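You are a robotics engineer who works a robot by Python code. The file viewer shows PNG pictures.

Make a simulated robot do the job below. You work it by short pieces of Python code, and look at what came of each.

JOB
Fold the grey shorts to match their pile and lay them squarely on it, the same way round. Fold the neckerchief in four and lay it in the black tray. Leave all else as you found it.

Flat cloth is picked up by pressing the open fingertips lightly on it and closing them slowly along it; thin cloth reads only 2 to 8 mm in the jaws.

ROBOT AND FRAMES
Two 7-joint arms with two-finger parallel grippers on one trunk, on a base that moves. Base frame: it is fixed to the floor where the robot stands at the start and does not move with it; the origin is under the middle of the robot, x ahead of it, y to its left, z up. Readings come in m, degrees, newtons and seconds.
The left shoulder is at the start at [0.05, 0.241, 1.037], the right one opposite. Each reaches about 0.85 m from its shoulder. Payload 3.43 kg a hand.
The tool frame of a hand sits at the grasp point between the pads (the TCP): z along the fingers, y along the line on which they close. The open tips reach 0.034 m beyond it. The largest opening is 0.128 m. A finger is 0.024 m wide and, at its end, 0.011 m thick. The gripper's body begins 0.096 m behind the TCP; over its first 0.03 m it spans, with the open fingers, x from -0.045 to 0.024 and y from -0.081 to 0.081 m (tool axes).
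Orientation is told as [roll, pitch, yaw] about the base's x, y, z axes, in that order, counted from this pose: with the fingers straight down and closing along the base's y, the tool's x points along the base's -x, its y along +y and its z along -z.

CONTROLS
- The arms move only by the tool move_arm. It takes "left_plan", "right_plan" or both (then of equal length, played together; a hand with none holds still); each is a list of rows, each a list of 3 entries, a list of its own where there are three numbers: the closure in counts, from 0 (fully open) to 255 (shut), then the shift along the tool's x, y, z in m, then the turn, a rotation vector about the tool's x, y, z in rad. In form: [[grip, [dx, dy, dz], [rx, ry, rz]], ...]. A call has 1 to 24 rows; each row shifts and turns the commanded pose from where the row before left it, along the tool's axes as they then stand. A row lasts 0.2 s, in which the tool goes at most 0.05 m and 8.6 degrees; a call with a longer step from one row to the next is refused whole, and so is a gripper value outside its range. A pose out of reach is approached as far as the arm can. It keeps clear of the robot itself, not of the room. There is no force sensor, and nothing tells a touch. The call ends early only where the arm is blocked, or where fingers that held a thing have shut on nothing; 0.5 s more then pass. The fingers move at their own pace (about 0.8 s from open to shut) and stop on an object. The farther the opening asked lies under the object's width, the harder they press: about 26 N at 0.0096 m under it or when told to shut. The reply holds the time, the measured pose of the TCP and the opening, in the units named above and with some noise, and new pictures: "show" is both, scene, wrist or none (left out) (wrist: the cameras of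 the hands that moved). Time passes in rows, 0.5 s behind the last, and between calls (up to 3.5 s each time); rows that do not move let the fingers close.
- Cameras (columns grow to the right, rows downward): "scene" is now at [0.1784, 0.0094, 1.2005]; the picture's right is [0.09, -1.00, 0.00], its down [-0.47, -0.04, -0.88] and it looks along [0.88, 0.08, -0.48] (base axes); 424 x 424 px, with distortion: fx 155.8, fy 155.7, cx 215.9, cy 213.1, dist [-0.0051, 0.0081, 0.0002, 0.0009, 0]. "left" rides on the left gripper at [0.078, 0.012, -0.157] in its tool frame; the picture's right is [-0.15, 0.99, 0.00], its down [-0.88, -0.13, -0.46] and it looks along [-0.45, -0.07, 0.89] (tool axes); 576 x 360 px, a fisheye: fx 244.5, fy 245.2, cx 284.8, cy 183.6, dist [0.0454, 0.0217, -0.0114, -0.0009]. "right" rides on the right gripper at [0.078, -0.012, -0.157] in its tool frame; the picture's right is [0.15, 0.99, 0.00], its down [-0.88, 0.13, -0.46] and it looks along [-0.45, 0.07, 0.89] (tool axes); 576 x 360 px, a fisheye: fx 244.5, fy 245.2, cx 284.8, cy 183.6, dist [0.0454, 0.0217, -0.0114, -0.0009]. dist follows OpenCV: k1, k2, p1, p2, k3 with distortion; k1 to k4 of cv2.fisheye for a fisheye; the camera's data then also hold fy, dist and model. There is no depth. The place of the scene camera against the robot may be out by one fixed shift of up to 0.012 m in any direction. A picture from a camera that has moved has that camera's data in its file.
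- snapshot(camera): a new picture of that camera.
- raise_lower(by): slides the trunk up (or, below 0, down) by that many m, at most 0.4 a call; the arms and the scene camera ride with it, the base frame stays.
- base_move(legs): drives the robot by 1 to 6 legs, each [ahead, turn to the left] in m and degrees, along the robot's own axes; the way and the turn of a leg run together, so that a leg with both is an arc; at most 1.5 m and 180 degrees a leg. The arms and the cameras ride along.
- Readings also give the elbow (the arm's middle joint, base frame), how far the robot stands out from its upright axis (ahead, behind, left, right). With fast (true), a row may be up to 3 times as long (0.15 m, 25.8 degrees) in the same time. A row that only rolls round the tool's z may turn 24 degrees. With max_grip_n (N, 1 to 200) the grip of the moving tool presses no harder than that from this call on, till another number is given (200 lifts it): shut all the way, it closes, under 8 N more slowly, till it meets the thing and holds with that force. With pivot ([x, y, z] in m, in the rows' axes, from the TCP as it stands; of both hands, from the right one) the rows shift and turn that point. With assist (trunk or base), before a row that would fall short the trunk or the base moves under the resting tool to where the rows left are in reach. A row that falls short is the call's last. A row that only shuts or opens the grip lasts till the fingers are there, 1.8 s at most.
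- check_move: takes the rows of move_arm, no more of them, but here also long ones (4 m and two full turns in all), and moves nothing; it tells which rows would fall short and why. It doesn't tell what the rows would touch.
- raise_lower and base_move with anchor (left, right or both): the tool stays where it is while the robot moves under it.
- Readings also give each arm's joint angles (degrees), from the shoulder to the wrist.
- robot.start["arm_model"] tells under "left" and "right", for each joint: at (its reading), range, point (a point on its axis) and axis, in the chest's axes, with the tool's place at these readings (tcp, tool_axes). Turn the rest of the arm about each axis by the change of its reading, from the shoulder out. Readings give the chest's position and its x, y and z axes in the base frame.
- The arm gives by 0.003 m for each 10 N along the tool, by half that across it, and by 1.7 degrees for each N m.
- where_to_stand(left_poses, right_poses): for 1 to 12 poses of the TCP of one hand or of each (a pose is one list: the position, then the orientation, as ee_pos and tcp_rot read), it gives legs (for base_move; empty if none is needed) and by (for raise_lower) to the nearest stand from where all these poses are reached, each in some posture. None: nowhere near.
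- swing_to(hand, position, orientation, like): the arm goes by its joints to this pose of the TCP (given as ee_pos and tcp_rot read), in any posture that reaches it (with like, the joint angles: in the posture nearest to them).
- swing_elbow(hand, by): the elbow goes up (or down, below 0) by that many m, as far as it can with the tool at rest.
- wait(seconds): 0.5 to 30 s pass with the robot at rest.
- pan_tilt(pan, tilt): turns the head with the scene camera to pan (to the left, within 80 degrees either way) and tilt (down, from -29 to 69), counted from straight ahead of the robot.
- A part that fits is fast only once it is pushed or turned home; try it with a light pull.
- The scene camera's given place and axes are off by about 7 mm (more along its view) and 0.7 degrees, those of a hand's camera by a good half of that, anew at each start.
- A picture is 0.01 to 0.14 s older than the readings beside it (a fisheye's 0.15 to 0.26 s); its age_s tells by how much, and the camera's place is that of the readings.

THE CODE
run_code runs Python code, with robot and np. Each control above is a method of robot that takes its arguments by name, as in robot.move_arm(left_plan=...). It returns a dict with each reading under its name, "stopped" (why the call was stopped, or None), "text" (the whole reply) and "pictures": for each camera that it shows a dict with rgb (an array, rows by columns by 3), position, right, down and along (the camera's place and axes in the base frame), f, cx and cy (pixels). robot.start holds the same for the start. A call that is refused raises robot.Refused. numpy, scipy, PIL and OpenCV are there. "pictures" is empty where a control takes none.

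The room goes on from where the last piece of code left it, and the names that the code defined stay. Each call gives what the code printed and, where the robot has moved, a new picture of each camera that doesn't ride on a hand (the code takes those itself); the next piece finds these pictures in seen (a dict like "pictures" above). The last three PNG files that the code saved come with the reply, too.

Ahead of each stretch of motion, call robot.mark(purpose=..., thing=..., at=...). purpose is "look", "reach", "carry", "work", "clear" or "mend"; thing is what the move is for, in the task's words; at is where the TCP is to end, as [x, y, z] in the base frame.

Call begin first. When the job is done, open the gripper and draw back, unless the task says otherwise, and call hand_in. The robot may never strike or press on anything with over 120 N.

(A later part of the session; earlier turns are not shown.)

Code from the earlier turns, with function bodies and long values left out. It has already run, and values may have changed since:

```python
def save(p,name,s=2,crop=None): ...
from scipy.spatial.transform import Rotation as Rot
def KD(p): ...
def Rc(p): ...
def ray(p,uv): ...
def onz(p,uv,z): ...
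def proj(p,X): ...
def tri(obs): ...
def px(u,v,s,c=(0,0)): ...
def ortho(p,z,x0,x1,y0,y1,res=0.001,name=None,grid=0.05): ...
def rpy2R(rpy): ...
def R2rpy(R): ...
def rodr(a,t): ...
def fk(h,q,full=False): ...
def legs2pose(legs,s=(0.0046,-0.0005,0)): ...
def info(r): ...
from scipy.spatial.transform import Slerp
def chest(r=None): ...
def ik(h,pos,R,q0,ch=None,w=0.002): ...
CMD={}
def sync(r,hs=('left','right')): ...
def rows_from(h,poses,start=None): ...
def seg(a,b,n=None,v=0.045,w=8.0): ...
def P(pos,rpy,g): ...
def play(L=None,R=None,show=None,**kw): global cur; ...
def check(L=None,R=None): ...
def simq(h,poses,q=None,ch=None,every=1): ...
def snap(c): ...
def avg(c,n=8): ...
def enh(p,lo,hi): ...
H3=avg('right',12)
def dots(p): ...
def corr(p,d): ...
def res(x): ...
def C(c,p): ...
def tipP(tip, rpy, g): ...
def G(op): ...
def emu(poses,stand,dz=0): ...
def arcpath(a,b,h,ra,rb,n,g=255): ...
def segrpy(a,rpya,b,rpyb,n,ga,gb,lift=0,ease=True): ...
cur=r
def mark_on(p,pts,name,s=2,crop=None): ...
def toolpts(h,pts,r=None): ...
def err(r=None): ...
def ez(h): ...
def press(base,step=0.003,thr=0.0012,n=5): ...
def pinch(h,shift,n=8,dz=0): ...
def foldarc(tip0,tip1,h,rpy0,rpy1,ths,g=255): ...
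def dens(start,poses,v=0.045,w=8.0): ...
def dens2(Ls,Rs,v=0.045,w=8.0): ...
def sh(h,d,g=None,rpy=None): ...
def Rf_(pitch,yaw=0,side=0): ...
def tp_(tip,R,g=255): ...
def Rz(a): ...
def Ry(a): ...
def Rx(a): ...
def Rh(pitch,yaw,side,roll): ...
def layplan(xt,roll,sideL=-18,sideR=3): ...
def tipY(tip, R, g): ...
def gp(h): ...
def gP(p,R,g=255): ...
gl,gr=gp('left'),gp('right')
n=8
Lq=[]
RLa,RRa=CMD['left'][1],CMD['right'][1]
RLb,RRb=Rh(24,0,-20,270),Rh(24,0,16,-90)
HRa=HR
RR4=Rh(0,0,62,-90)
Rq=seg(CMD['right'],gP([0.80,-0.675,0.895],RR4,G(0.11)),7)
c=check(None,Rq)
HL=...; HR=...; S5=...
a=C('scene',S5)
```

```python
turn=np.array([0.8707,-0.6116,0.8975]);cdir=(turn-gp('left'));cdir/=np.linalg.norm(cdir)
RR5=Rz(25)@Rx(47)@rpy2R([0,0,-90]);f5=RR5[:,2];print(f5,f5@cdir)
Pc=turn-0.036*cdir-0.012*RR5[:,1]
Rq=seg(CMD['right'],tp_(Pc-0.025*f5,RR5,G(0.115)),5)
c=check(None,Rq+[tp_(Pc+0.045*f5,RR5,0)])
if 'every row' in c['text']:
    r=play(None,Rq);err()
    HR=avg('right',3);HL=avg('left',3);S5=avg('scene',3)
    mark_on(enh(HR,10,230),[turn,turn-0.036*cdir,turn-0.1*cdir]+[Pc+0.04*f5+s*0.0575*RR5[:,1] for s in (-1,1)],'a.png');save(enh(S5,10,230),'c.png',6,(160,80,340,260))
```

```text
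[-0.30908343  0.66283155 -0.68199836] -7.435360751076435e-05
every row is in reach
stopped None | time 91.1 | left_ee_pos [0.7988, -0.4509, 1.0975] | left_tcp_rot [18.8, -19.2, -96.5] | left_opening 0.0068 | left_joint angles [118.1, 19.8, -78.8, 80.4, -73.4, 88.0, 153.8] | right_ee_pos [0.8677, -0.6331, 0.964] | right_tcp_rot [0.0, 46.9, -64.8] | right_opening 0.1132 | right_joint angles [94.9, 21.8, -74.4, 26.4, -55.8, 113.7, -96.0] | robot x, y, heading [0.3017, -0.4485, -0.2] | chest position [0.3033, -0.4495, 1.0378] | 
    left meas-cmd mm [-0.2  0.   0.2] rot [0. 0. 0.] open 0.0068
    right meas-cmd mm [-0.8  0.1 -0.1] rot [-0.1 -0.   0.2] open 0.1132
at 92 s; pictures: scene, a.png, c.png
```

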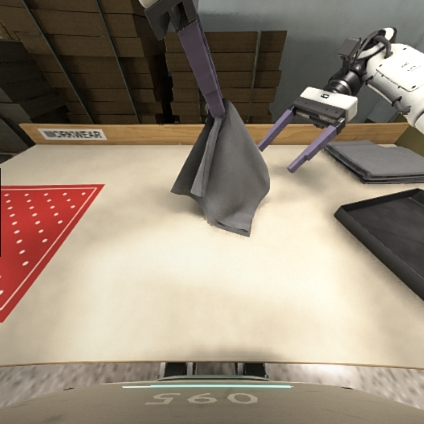

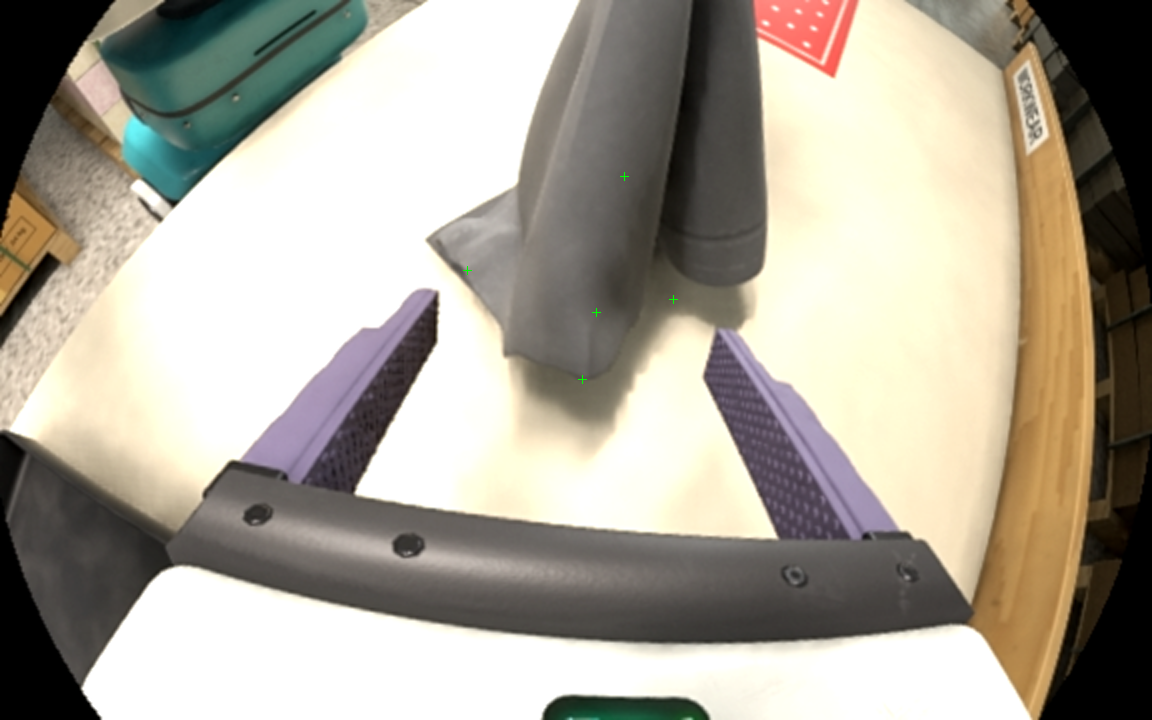

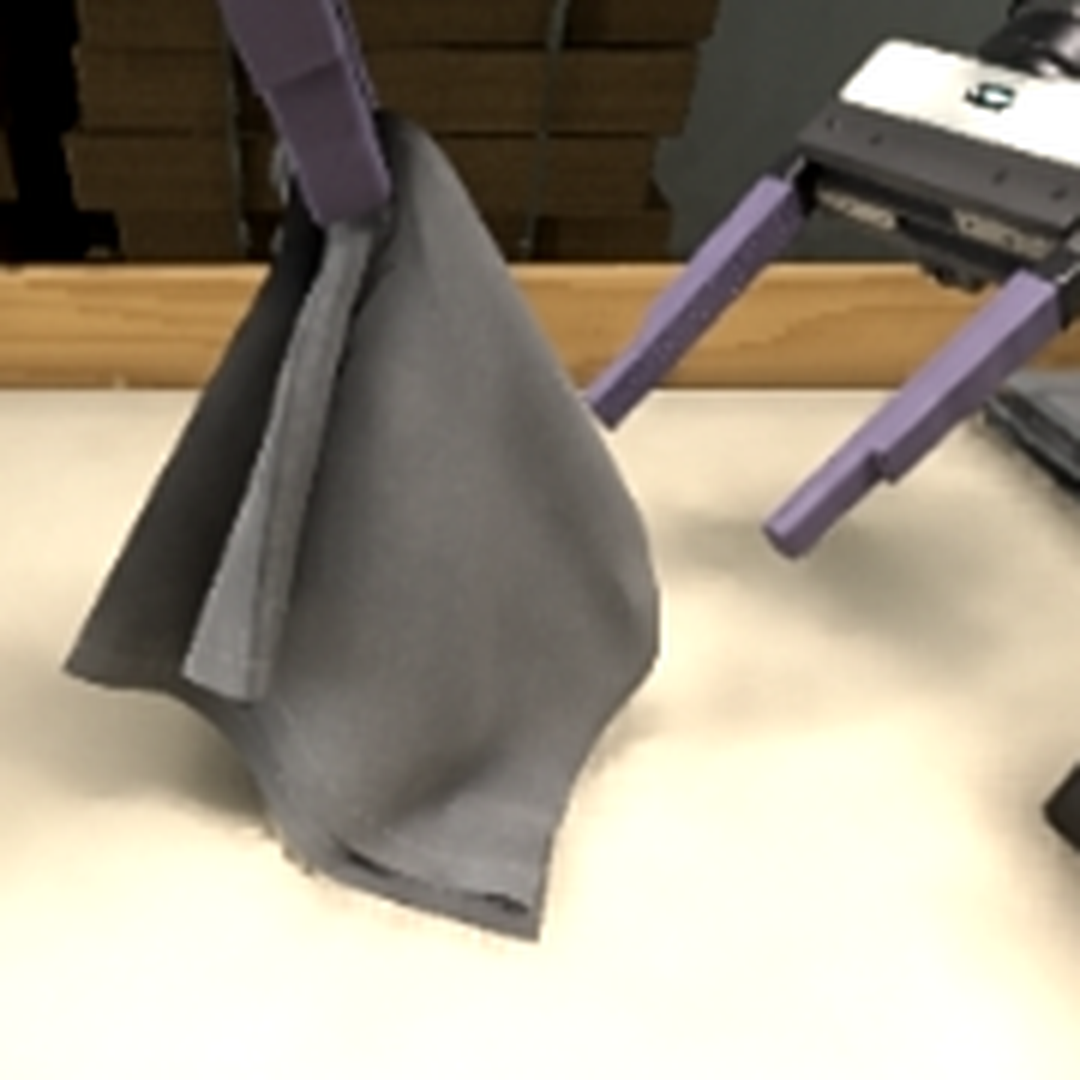

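```python
Rq=[tp_(Pc+s*f5,RR5,G(g)) for s,g in ((0.0,0.105),(0.022,0.098),(0.040,0.095))]
Rq+=[tp_(Pc+0.041*f5,RR5,G(0.06)),tp_(Pc+0.042*f5,RR5,G(0.03)),tp_(Pc+0.042*f5,RR5,255)]
r=play(None,Rq);err()
HR=avg('right',3);HL=avg('left',3);S5=avg('scene',3)
save(enh(HR,10,230),'a.png',2);save(enh(HL,10,230),'b.png',2);save(enh(S5,10,230),'c.png',6,(160,80,340,260))
```

```text
stopped None | time 100.3 | left_ee_pos [0.7988, -0.451, 1.0975] | left_tcp_rot [18.8, -19.2, -96.5] | left_opening 0.0068 | left_joint angles [118.1, 19.8, -78.8, 80.5, -73.4, 87.9, 153.8] | right_ee_pos [0.8478, -0.5889, 0.9182] | right_tcp_rot [-0.3, 46.9, -65.5] | right_opening 0.0106 | right_joint angles [87.3, 28.4, -73.0, 49.0, -54.5, 101.3, -86.3] | robot x, y, heading [0.3017, -0.4485, -0.2] | chest position [0.3033, -0.4496, 1.0378] | 
    left meas-cmd mm [-0.2 -0.1  0.2] rot [0. 0. 0.] open 0.0068
    right meas-cmd mm [ 0.  -0.1 -0.2] rot [-0.2  0.1 -0.3] open 0.0106
at 101 s; pictures: scene, a.png, b.png, c.png
```

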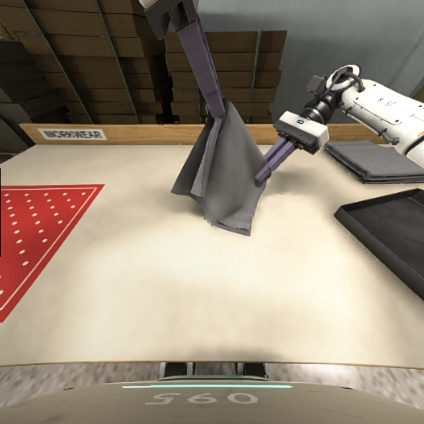

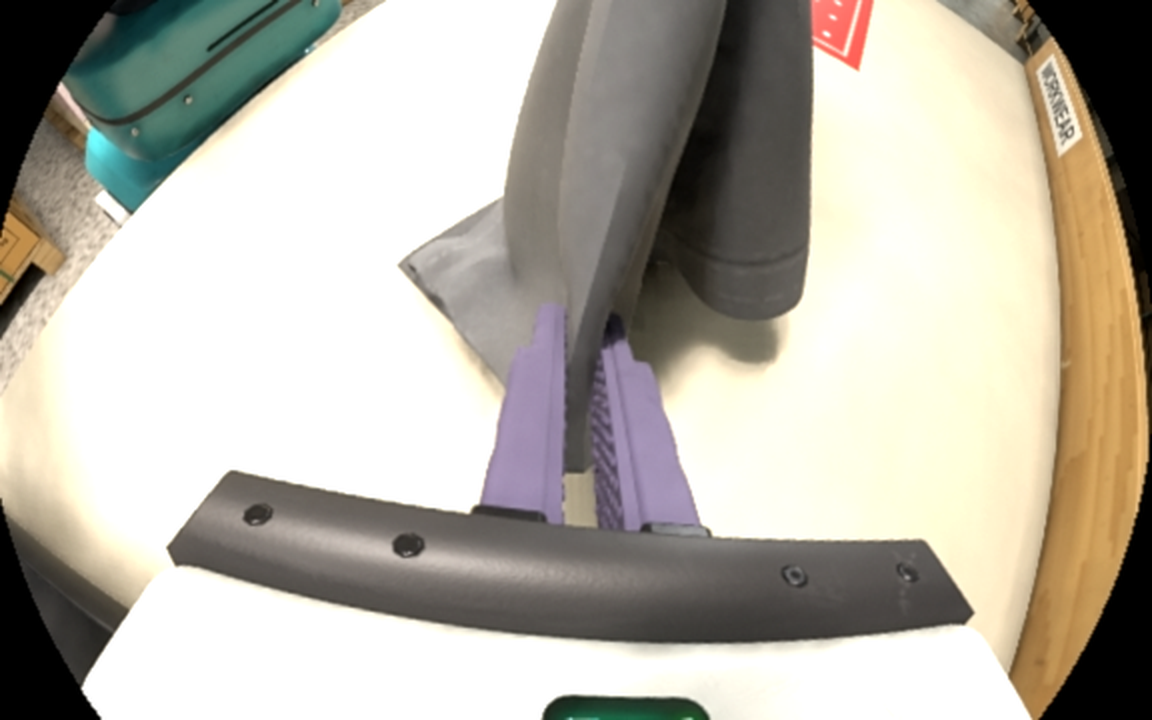

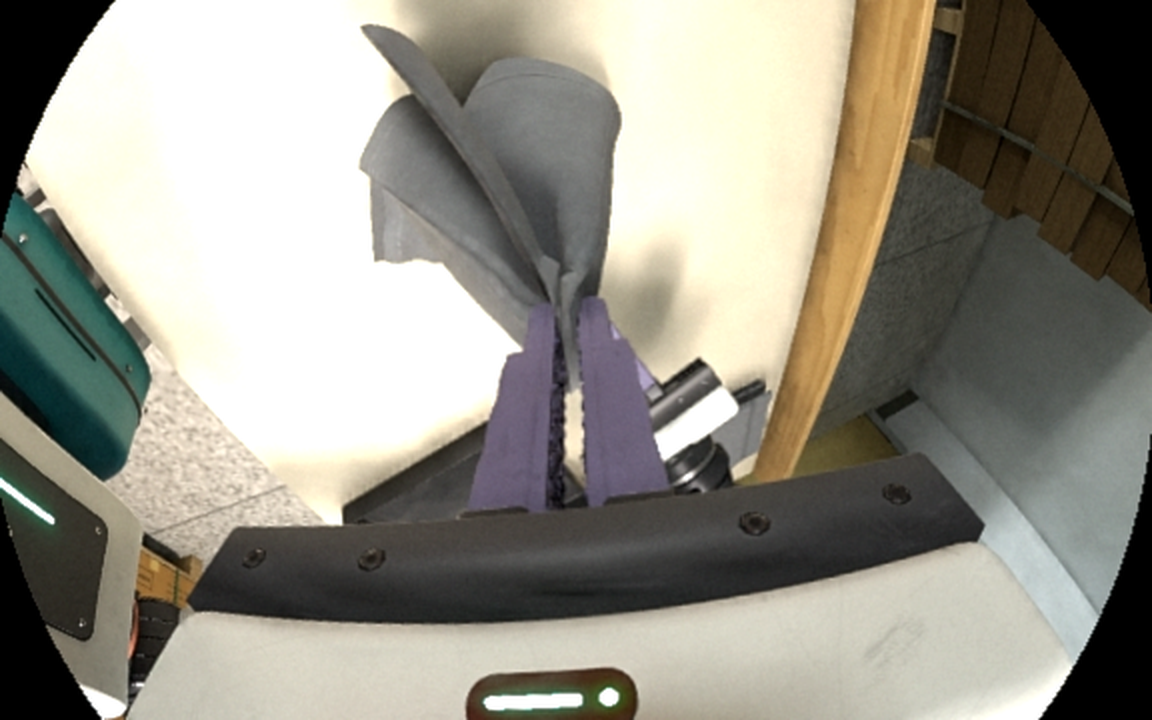

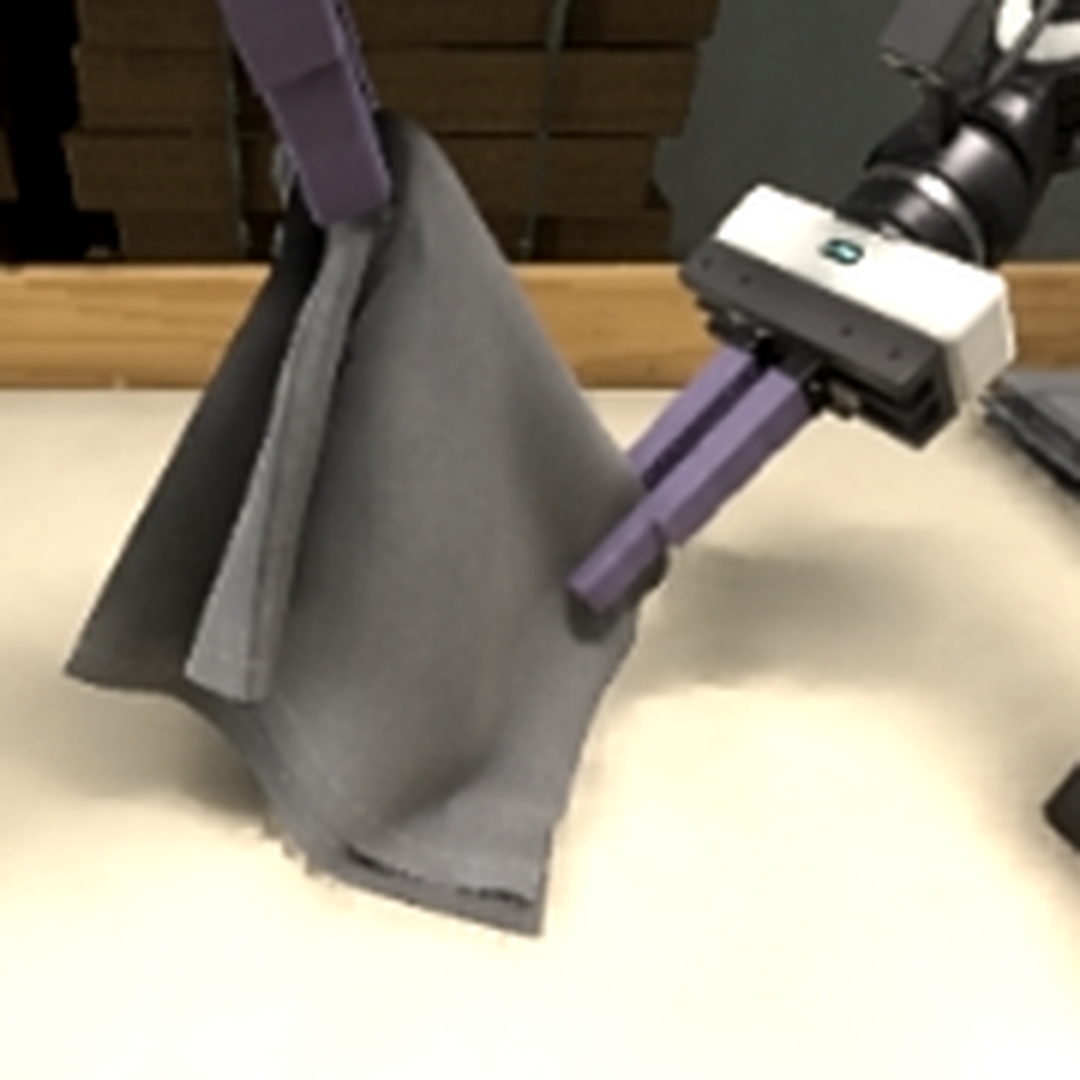

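```python
DL,DR=0.012,-0.011
def cr(h): return CMD[h][0]+(DL if h=='left' else DR)*CMD[h][1][:,2]
def cP(h,p,R,g=255): return [np.array(p,float)-(DL if h=='left' else DR)*R[:,2],R,g]
def slp(A,B,t): return Slerp([0,1],Rot.from_matrix([A,B]))(float(np.clip(t,0,1))).as_matrix()
cl,crr=cr('left'),cr('right');v0=crr-cl;W0=np.linalg.norm(v0);print(cl,crr,W0)
v0/=W0;v1=np.array([0,-1.,0]);ax=np.cross(v0,v1);ang=np.arcsin(np.linalg.norm(ax));ax/=np.linalg.norm(ax)
RLa,RRa=CMD['left'][1],CMD['right'][1];RLb,RRb=Rh(20,0,-20,270),Rh(20,0,2,-90)
n=12;Lq=[];Rq=[];W=0.216
for t in np.arange(1,n+1)/n:
    s=(1-np.cos(np.pi*t))/2*0.5+0.5*t
    pl=cl+np.array([0,0,0.075*max(0,(s-0.3)/0.7)])
    Lq.append(cP('left',pl,slp(RLa,RLb,s)));Rq.append(cP('right',pl+(W0+(W-W0)*min(1,3*s))*(rodr(ax,ang*s)@v0),slp(RRa,RRb,s)))
c=check(Lq,Rq)
if 'every row' in c['text']:
    robot.mark(purpose='carry',thing='grey shorts',at=[float(v) for v in Rq[-1][0]])
    r=play(Lq,Rq);err()
    HR=avg('right',3);HL=avg('left',3);S5=avg('scene',3)
    save(enh(HR,10,230),'a.png',2);save(enh(HL,10,230),'b.png',2);save(enh(S5,10,230),'c.png',4,(130,0,400,270))
```

```text
[ 0.80241942 -0.45504962  1.08657208] [ 0.85116767 -0.59604466  0.92586518] 0.21927768258747363
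every row is in reach
stopped None | time 103.7 | left_ee_pos [0.7974, -0.4514, 1.1728] | left_tcp_rot [21.3, -19.2, -97.3] | left_opening 0.0068 | left_joint angles [125.1, 15.0, -76.2, 68.2, -71.3, 94.2, 149.0] | right_ee_pos [0.8057, -0.6693, 1.1515] | right_tcp_rot [20.0, 1.8, -89.3] | right_opening 0.0103 | right_joint angles [131.1, 36.2, -88.4, 77.2, -74.5, 105.9, -46.4] | robot x, y, heading [0.3017, -0.4485, -0.2] | chest position [0.3033, -0.4495, 1.0374] | 
    left meas-cmd mm [-1.2 -0.5  0.6] rot [-0.5 -0.1 -0.2] open 0.0068
    right meas-cmd mm [-0.5  1.4  0.3] rot [-0.1  0.   0. ] open 0.0103
at 105 s; pictures: scene, a.png, b.png, c.png
```

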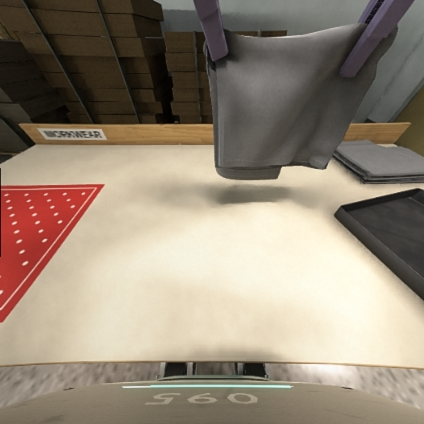

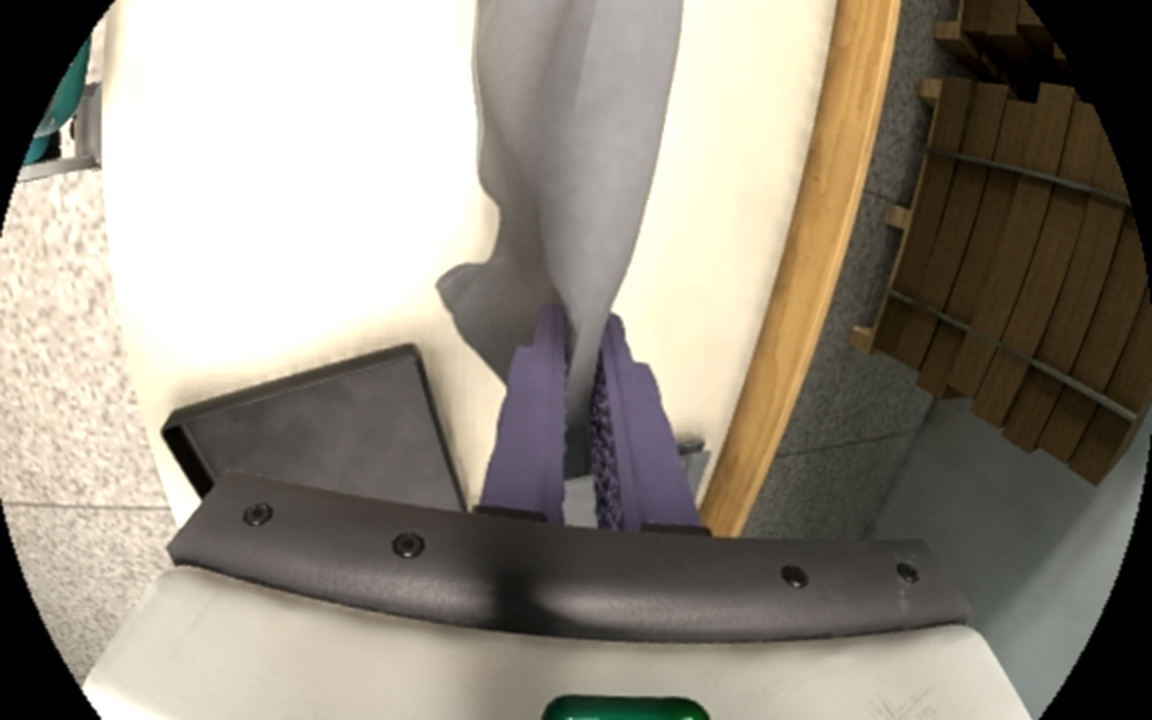

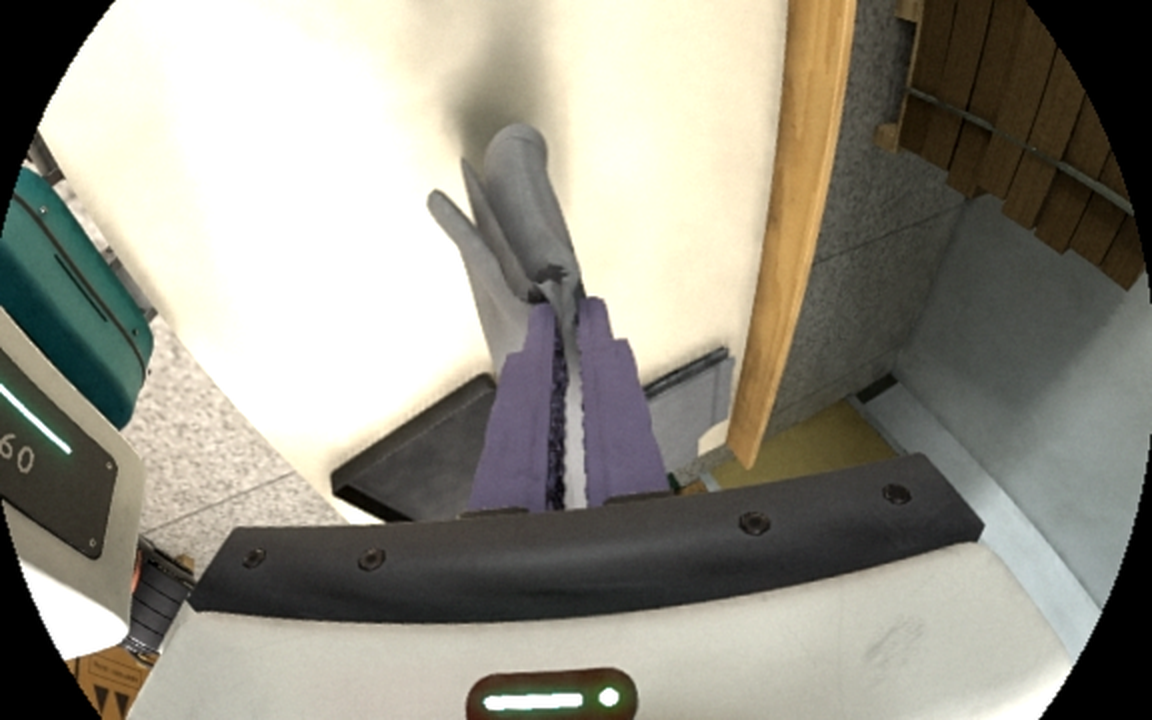

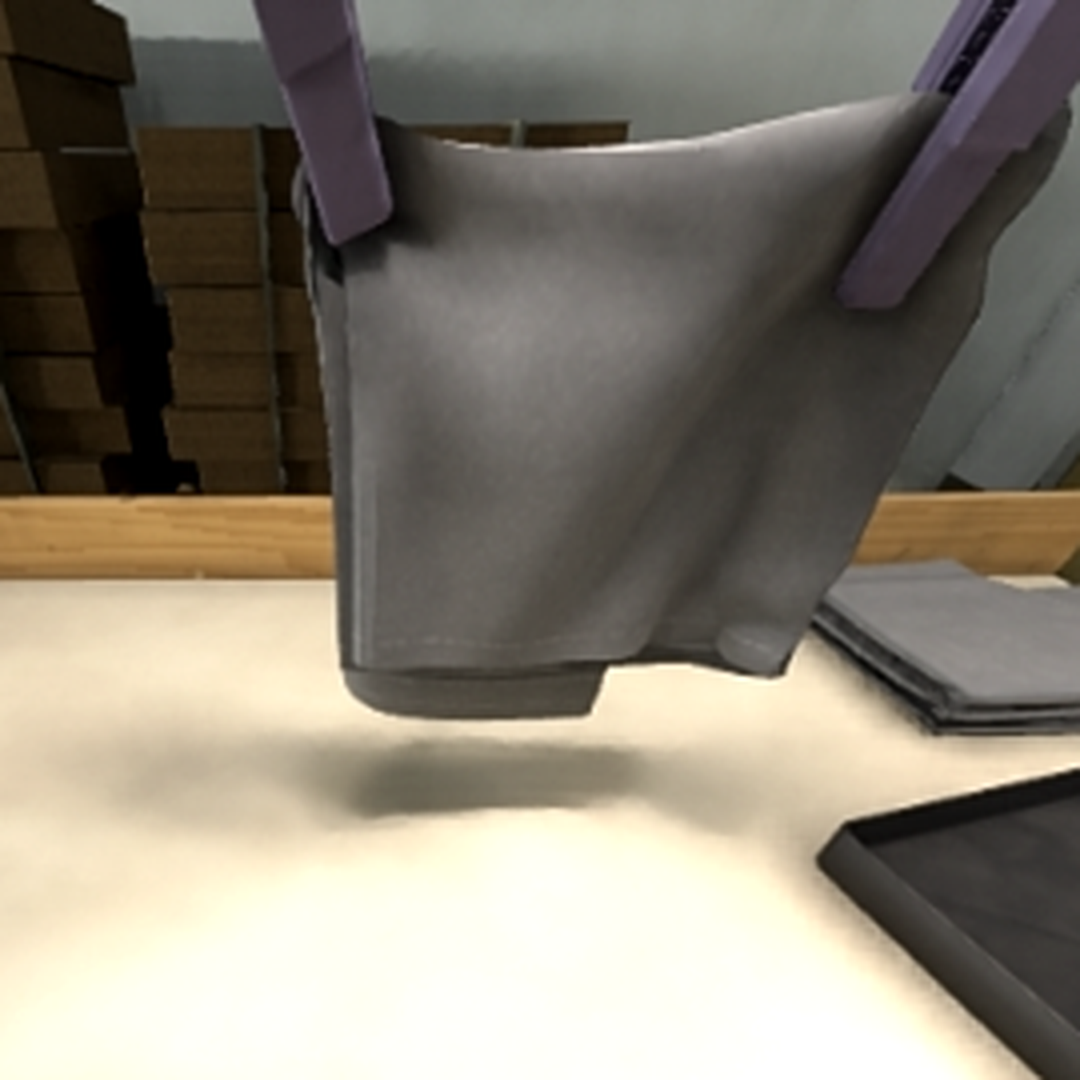

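```python
def onx(p,uv,x):
    d=ray(p,uv);o=np.array(p['position']);return o+d*((x-o[0])/d[:,0])[:,None]
a=C('scene',S5)
for nm,uv,x in [('waist L',(350,695),.81),('waist mid',(470,718),.81),('waist R',(590,714),.81),('hem L',(345,668),.79),('hem R',(783,678),.78),('crest L',(297,180),.81),('crest R',(1068,110),.80),('crest mid',(570,148),.80)]:
    print(nm,onx(a,[px(*uv,4,(130,0))],x).round(3))
here=tuple(cur['robot x, y, heading'])
legs=[[-0.15,-30],[0,-60],[0.47,0],[0.10*np.radians(87),87]]
print(legs2pose(legs,here))
robot.mark(purpose='carry',thing='grey shorts',at=[0.75,-1.22,1.15])
r=robot.base_move(legs=[[float(a),float(b)] for a,b in legs]);cur=r;info(r);sync(r)
print(r['text'])
S5=avg('scene',3);save(S5,'a.png',2.5);save(snap('right'),'b.png',2)
```

```text
waist L [[ 0.81  -0.458  0.933]]
waist mid [[ 0.81  -0.537  0.915]]
waist R [[ 0.81  -0.615  0.918]]
hem L [[ 0.79  -0.455  0.965]]
hem R [[ 0.78  -0.704  0.963]]
crest L [[ 0.81  -0.437  1.155]]
crest R [[ 0.8   -0.697  1.165]]
crest mid [[ 0.8   -0.533  1.162]]
[ 0.251 -0.98  -3.2  ]
stopped None | time 116.0 | left_ee_pos [0.7556, -0.9912, 1.1726] | left_tcp_rot [21.0, -18.8, -98.4] | left_opening 0.0065 | left_joint angles [125.2, 14.6, -76.4, 67.5, -71.4, 94.6, 148.9] | right_ee_pos [0.7578, -1.2106, 1.1505] | right_tcp_rot [19.8, 1.9, -90.5] | right_opening 0.0084 | right_joint angles [130.8, 36.3, -88.1, 77.1, -74.6, 106.0, -46.7] | robot x, y, heading [0.2639, -0.978, -1.8] | chest position [0.2606, -0.9779, 1.0374] | 
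time: 116.0
left_ee_pos: [0.7556, -0.9912, 1.1726]
left_tcp_rot: [21.0, -18.8, -98.4]
left_opening: 0.0065
left_joint angles: [125.2, 14.6, -76.4, 67.5, -71.4, 94.6, 148.9]
left_elbow: [0.565, -0.685, 1.217]
right_ee_pos: [0.7578, -1.2106, 1.1505]
right_tcp_rot: [19.8, 1.9, -90.5]
right_opening: 0.0084
right_joint angles: [130.8, 36.3, -88.1, 77.1, -74.6, 106.0, -46.7]
right_elbow: [0.497, -1.393, 1.209]
trunk travel left (down, up): [-0.209, 0.192]
robot x, y, heading: [0.2639, -0.978, -1.8]
stands out: [0.53, 0.28, 0.37, 0.47]
chest position: [0.2606, -0.9779, 1.0374]
chest axes: [[0.9996, -0.0273, -0.0003], [0.0273, 0.9996, 0.0], [0.0003, -0.0001, 1.0]]
head pan, tilt: [0.1, 47.9]
at 117 s; pictures: scene, a.png, b.png
```

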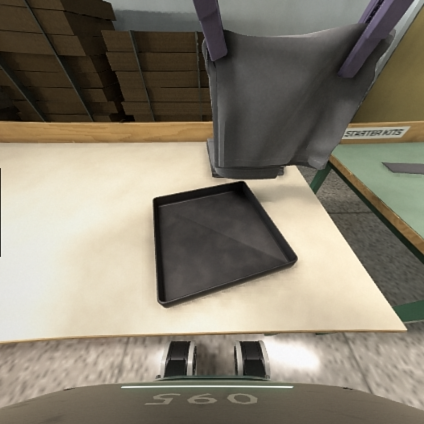

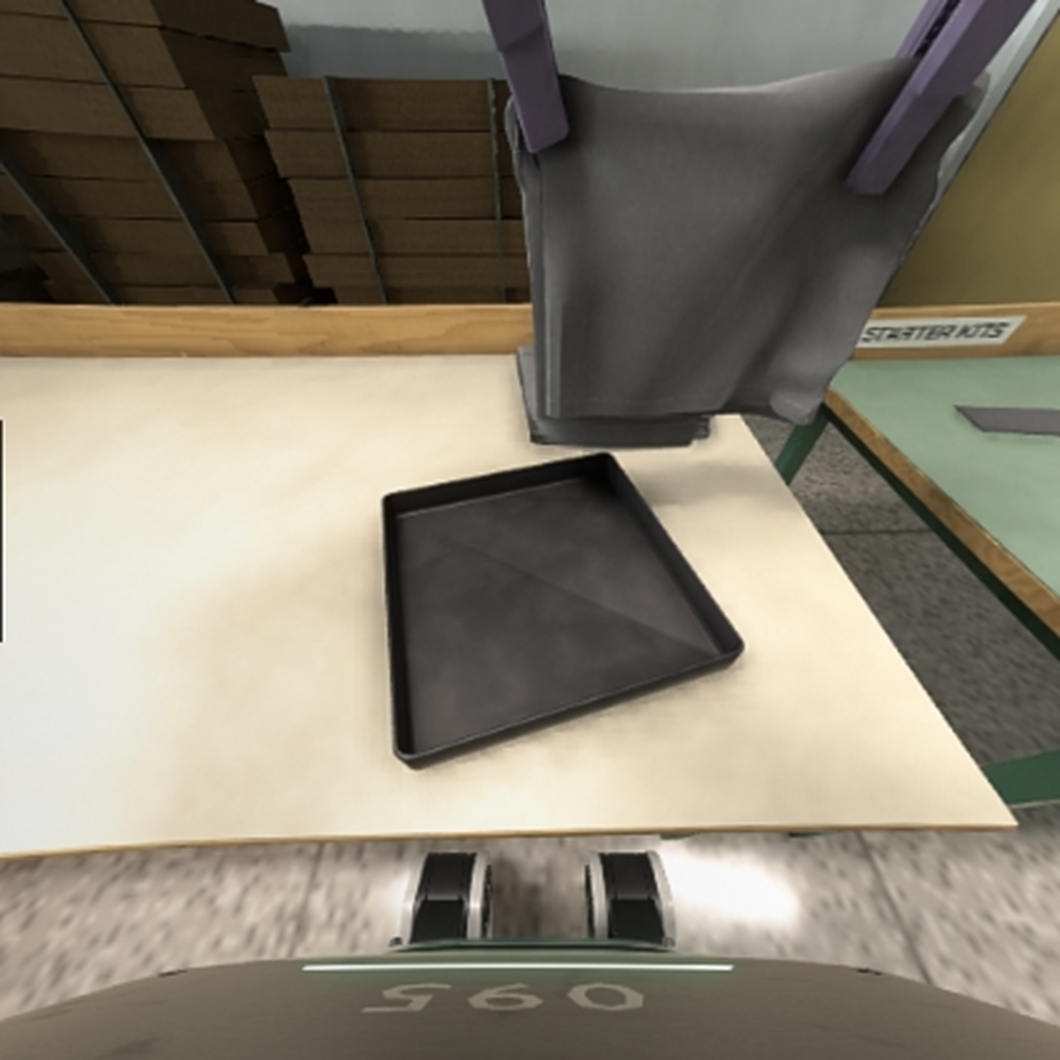

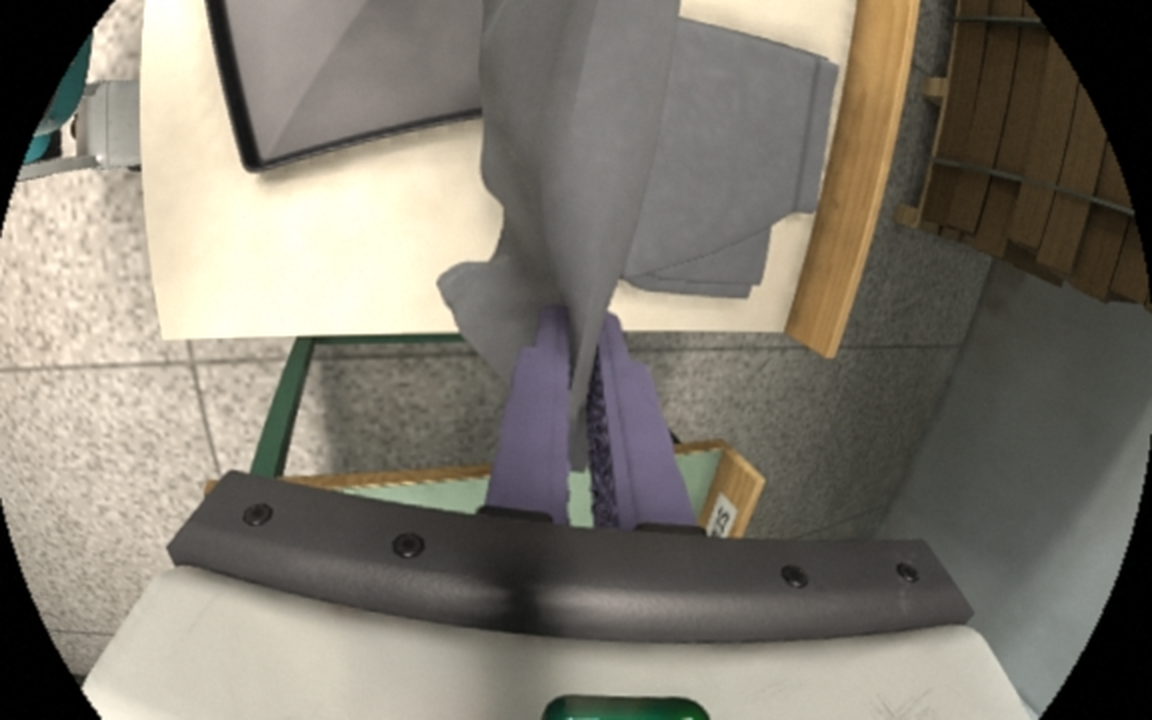

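```python
HP=avg('right',8);SP=S5;HPL=avg('left',4)
ortho(enh(HP,60,200),0.842,0.85,1.3,-1.35,-0.85,0.0005,'a.png',0.05)
ortho(enh(C('scene',SP),0,230),0.84,0.42,1.0,-1.4,-0.7,0.0007,'b.png',0.05)
for nm,u,v in [('waist outer',(728,461),(814,212)),('hem outer',(592,436),(760,284)),('band line R',(705,440),(796,211)),('band line L',(912,400),(816,62))]:
    print(nm,tri([(H3,px(*u,2.5)),(HP,px(*v,2))]))
a=C('scene',SP);print('table edge',onz(a,[px(530,836,2.5),px(1017,825,2.5)],0.80).round(3),'pelvis',onz(a,[px(530,940,2.5)],0.80).round(3),onz(a,[px(530,940,2.5)],0.87).round(3))
print('table corner by hand cam',onz(HP,[px(163,339,2),px(786,331,2)],0.80).round(3))
```

```text
waist outer (array([ 1.2128, -1.1583,  0.8375]), [0.0044, 0.0044])
hem outer (array([ 1.1386, -1.2628,  0.8407]), [0.0009, 0.0009])
band line R (array([ 1.1716, -1.1627,  0.8413]), [0.002, 0.002])
band line L (array([ 1.1496, -0.9775,  0.8492]), [0.0039, 0.0039])
table edge [[ 0.452 -0.977  0.8  ]
 [ 0.452 -1.336  0.8  ]] pelvis [[ 0.4   -0.977  0.8  ]] [[ 0.405 -0.978  0.87 ]]
table corner by hand cam [[ 0.446 -1.338  0.8  ]
 [ 1.257 -1.345  0.8  ]]
at 118 s; pictures: a.png, b.png
```

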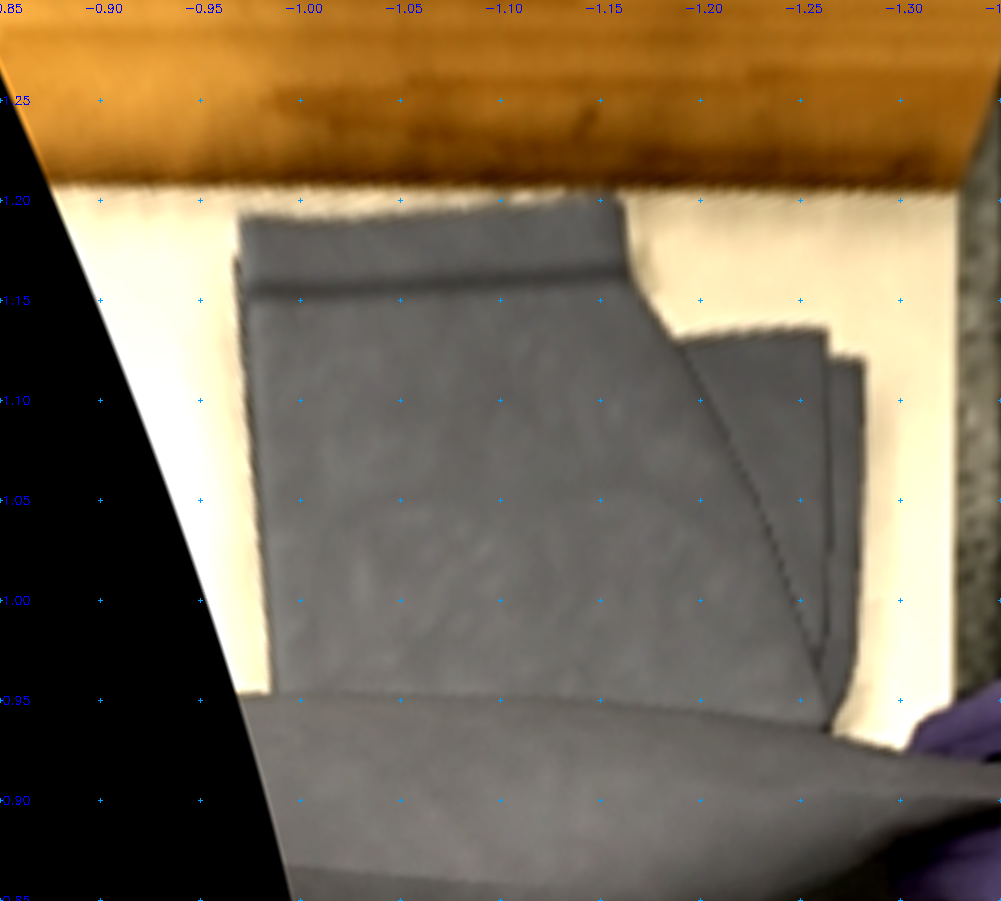

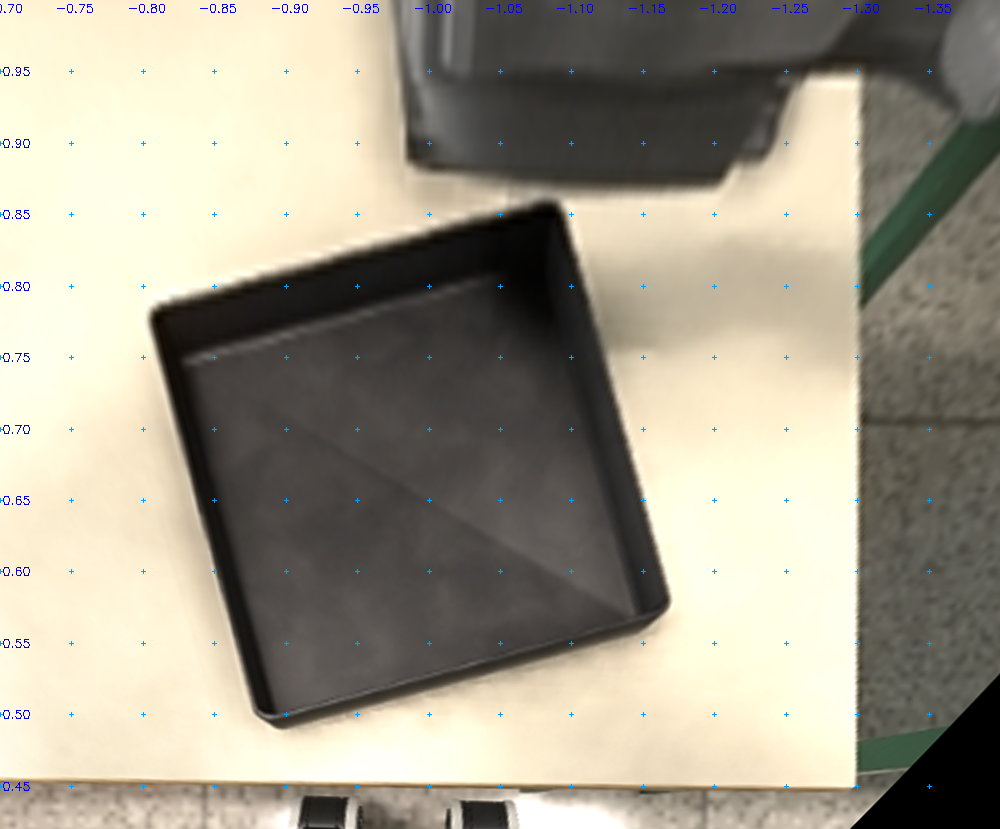

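```python
CMD['left'][2]=255;CMD['right'][2]=255
robot.mark(purpose='carry',thing='grey shorts',at=[1.17,-1.21,1.10])
r=robot.base_move(legs=[[0.039,-0.5]]);cur=r;info(r);sync(r)
YAW=3.2;ex=Rz(YAW)@[1,0,0];ey=Rz(YAW)@[0,1,0]
O=np.array([0.930,-1.005,0])
def pair(s,z,p,W=0.215,sl=-18,sr=0,dy=0):
    a=O+ex*s+ey*dy+[0,0,z]
    return cP('left',a,Rh(p,YAW,sl,268)),cP('right',a-ey*W,Rh(p,YAW,sr,-90))
def pairs(K,v=0.03,w=7):
    Ls,Rs=zip(*[pair(*k) for k in K]);return dens2(list(Ls),list(Rs),v=v,w=w)
Lq,Rq=pairs([(0.0,1.16,38),(0.12,1.14,62),(0.19,1.115,78),(0.215,1.10,83),(0.224,1.095,85)],v=0.035)
rest=[pair(*k) for k in [(0.224,1.06,85),(0.20,1.02,79),(0.16,0.98,70),(0.10,0.93,58),(0.04,0.89,48),(0.0,0.88,45)]]
print(len(Lq));c=check(Lq[::2]+[Lq[-1]]+[a for a,b in rest],Rq[::2]+[Rq[-1]]+[b for a,b in rest])
simq('left',Lq[::4]+[Lq[-1]]+[a for a,b in rest]);simq('right',Rq[::4]+[Rq[-1]]+[b for a,b in rest]);
```

```text
stopped None | time 119.0 | left_ee_pos [0.7946, -0.9964, 1.1725] | left_tcp_rot [21.1, -18.8, -98.8] | left_opening 0.0065 | left_joint angles [125.2, 14.6, -76.4, 67.5, -71.4, 94.6, 148.9] | right_ee_pos [0.7955, -1.2156, 1.1498] | right_tcp_rot [19.8, 1.9, -91.0] | right_opening 0.0084 | right_joint angles [130.7, 36.3, -88.2, 77.2, -74.6, 105.9, -46.7] | robot x, y, heading [0.2965, -0.9813, -1.8] | chest position [0.3, -0.9791, 1.0373] | 
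14
every row is in reach
0 [ 0.82  -0.997  1.172] [125.  14. -78.  65. -75.  92. 146.] 0.0 0.0
1 [ 0.923 -1.002  1.169] [123.   8. -84.  55. -88.  80. 138.] 0.0 0.0
2 [ 1.04  -0.995  1.145] [ 115.    9.  -92.   55. -109.   53.  140.] 0.0 0.0
3 [ 1.133 -0.99   1.101] [ 102.    3.  -96.   40. -142.   27.  154.] 0.0 0.0
4 [ 1.142 -0.989  1.096] [ 100.    1.  -96.   36. -147.   24.  157.] 0.0 0.0
5 [ 1.142 -0.989  1.061] [  96.    2.  -95.   38. -157.   24.  164.] 0.0 0.0
6 [ 1.118 -0.991  1.022] [  95.    7.  -95.   50. -153.   31.  164.] 0.0 0.0
7 [ 1.079 -0.993  0.984] [  96.   12.  -96.   63. -144.   40.  163.] 0.0 0.0
8 [ 1.02  -0.996  0.936] [  96.   16.  -96.   76. -135.   49.  163.] 0.0 0.0
9 [ 0.961 -1.     0.898] [  96.   19.  -96.   86. -128.   56.  166.] 0.0 0.0
10 [ 0.922 -1.002  0.888] [  96.   21.  -96.   94. -127.   60.  171.] 0.0 0.0
0 [ 0.826 -1.216  1.15 ] [130.  35. -89.  74. -78. 102. -50.] 0.0 0.0
1 [ 0.949 -1.219  1.151] [124.  28. -91.  59. -89.  84. -63.] 0.0 0.0
2 [ 1.072 -1.212  1.135] [ 114.   25.  -94.   54. -105.   52.  -59.] 0.0 0.0
3 [ 1.168 -1.207  1.099] [ 100.   13.  -95.   30. -124.   19.  -48.] 0.0 0.0
4 [ 1.177 -1.207  1.094] [  98.    9.  -95.   23. -122.   14.  -51.] 0.0 0.0
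5 [ 1.177 -1.207  1.059] [  94.   11.  -90.   27. -140.   14.  -38.] 0.0001 0.0
6 [ 1.152 -1.208  1.018] [  93.   20.  -90.   44. -144.   23.  -33.] 0.0 0.0
7 [ 1.112 -1.21   0.976] [  93.   27.  -92.   59. -138.   34.  -35.] 0.0 0.0
8 [ 1.051 -1.214  0.924] [  94.   35.  -94.   74. -129.   45.  -37.] 0.0 0.0
9 [ 0.99  -1.217  0.883] [  94.   41.  -96.   86. -123.   53.  -37.] 0.0 0.0
10 [ 0.95  -1.219  0.872] [  95.   45.  -97.   95. -123.   57.  -34.] 0.0 0.0
at 119 s; pictures: scene
```

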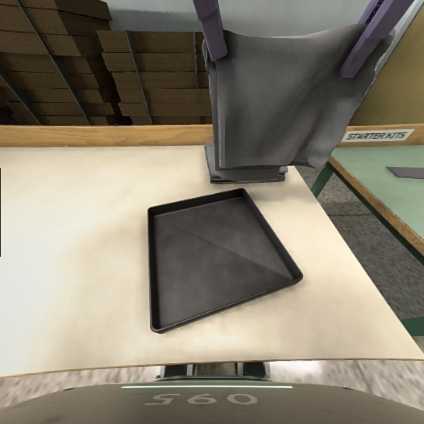

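```python
r=play(Lq,Rq);err()
HR=avg('right',3);HL=avg('left',3);S5=avg('scene',4)
save(enh(HR,10,230),'a.png',2);save(enh(HL,10,230),'b.png',2);save(enh(S5,10,200),'c.png',8,(180,60,320,200))
```

```text
stopped None | time 126.3 | left_ee_pos [1.1417, -0.9902, 1.0958] | left_tcp_rot [85.3, 0.3, -105.2] | left_opening 0.0061 | left_joint angles [100.3, 0.9, -97.5, 35.8, -145.9, 23.3, 157.6] | right_ee_pos [1.1761, -1.2059, 1.0931] | right_tcp_rot [84.7, -0.1, -86.4] | right_opening 0.0084 | right_joint angles [98.5, 9.4, -95.1, 23.5, -120.0, 14.3, -53.5] | robot x, y, heading [0.2967, -0.9813, -1.8] | chest position [0.2999, -0.979, 1.0366] | 
    left meas-cmd mm [-0.4 -0.8 -0.2] rot [-0.2 -0.  -0.3] open 0.0061
    right meas-cmd mm [-0.5  0.6 -0.9] rot [-0.1  0.3  0.4] open 0.0084
at 129 s; pictures: scene, a.png, b.png, c.png
```

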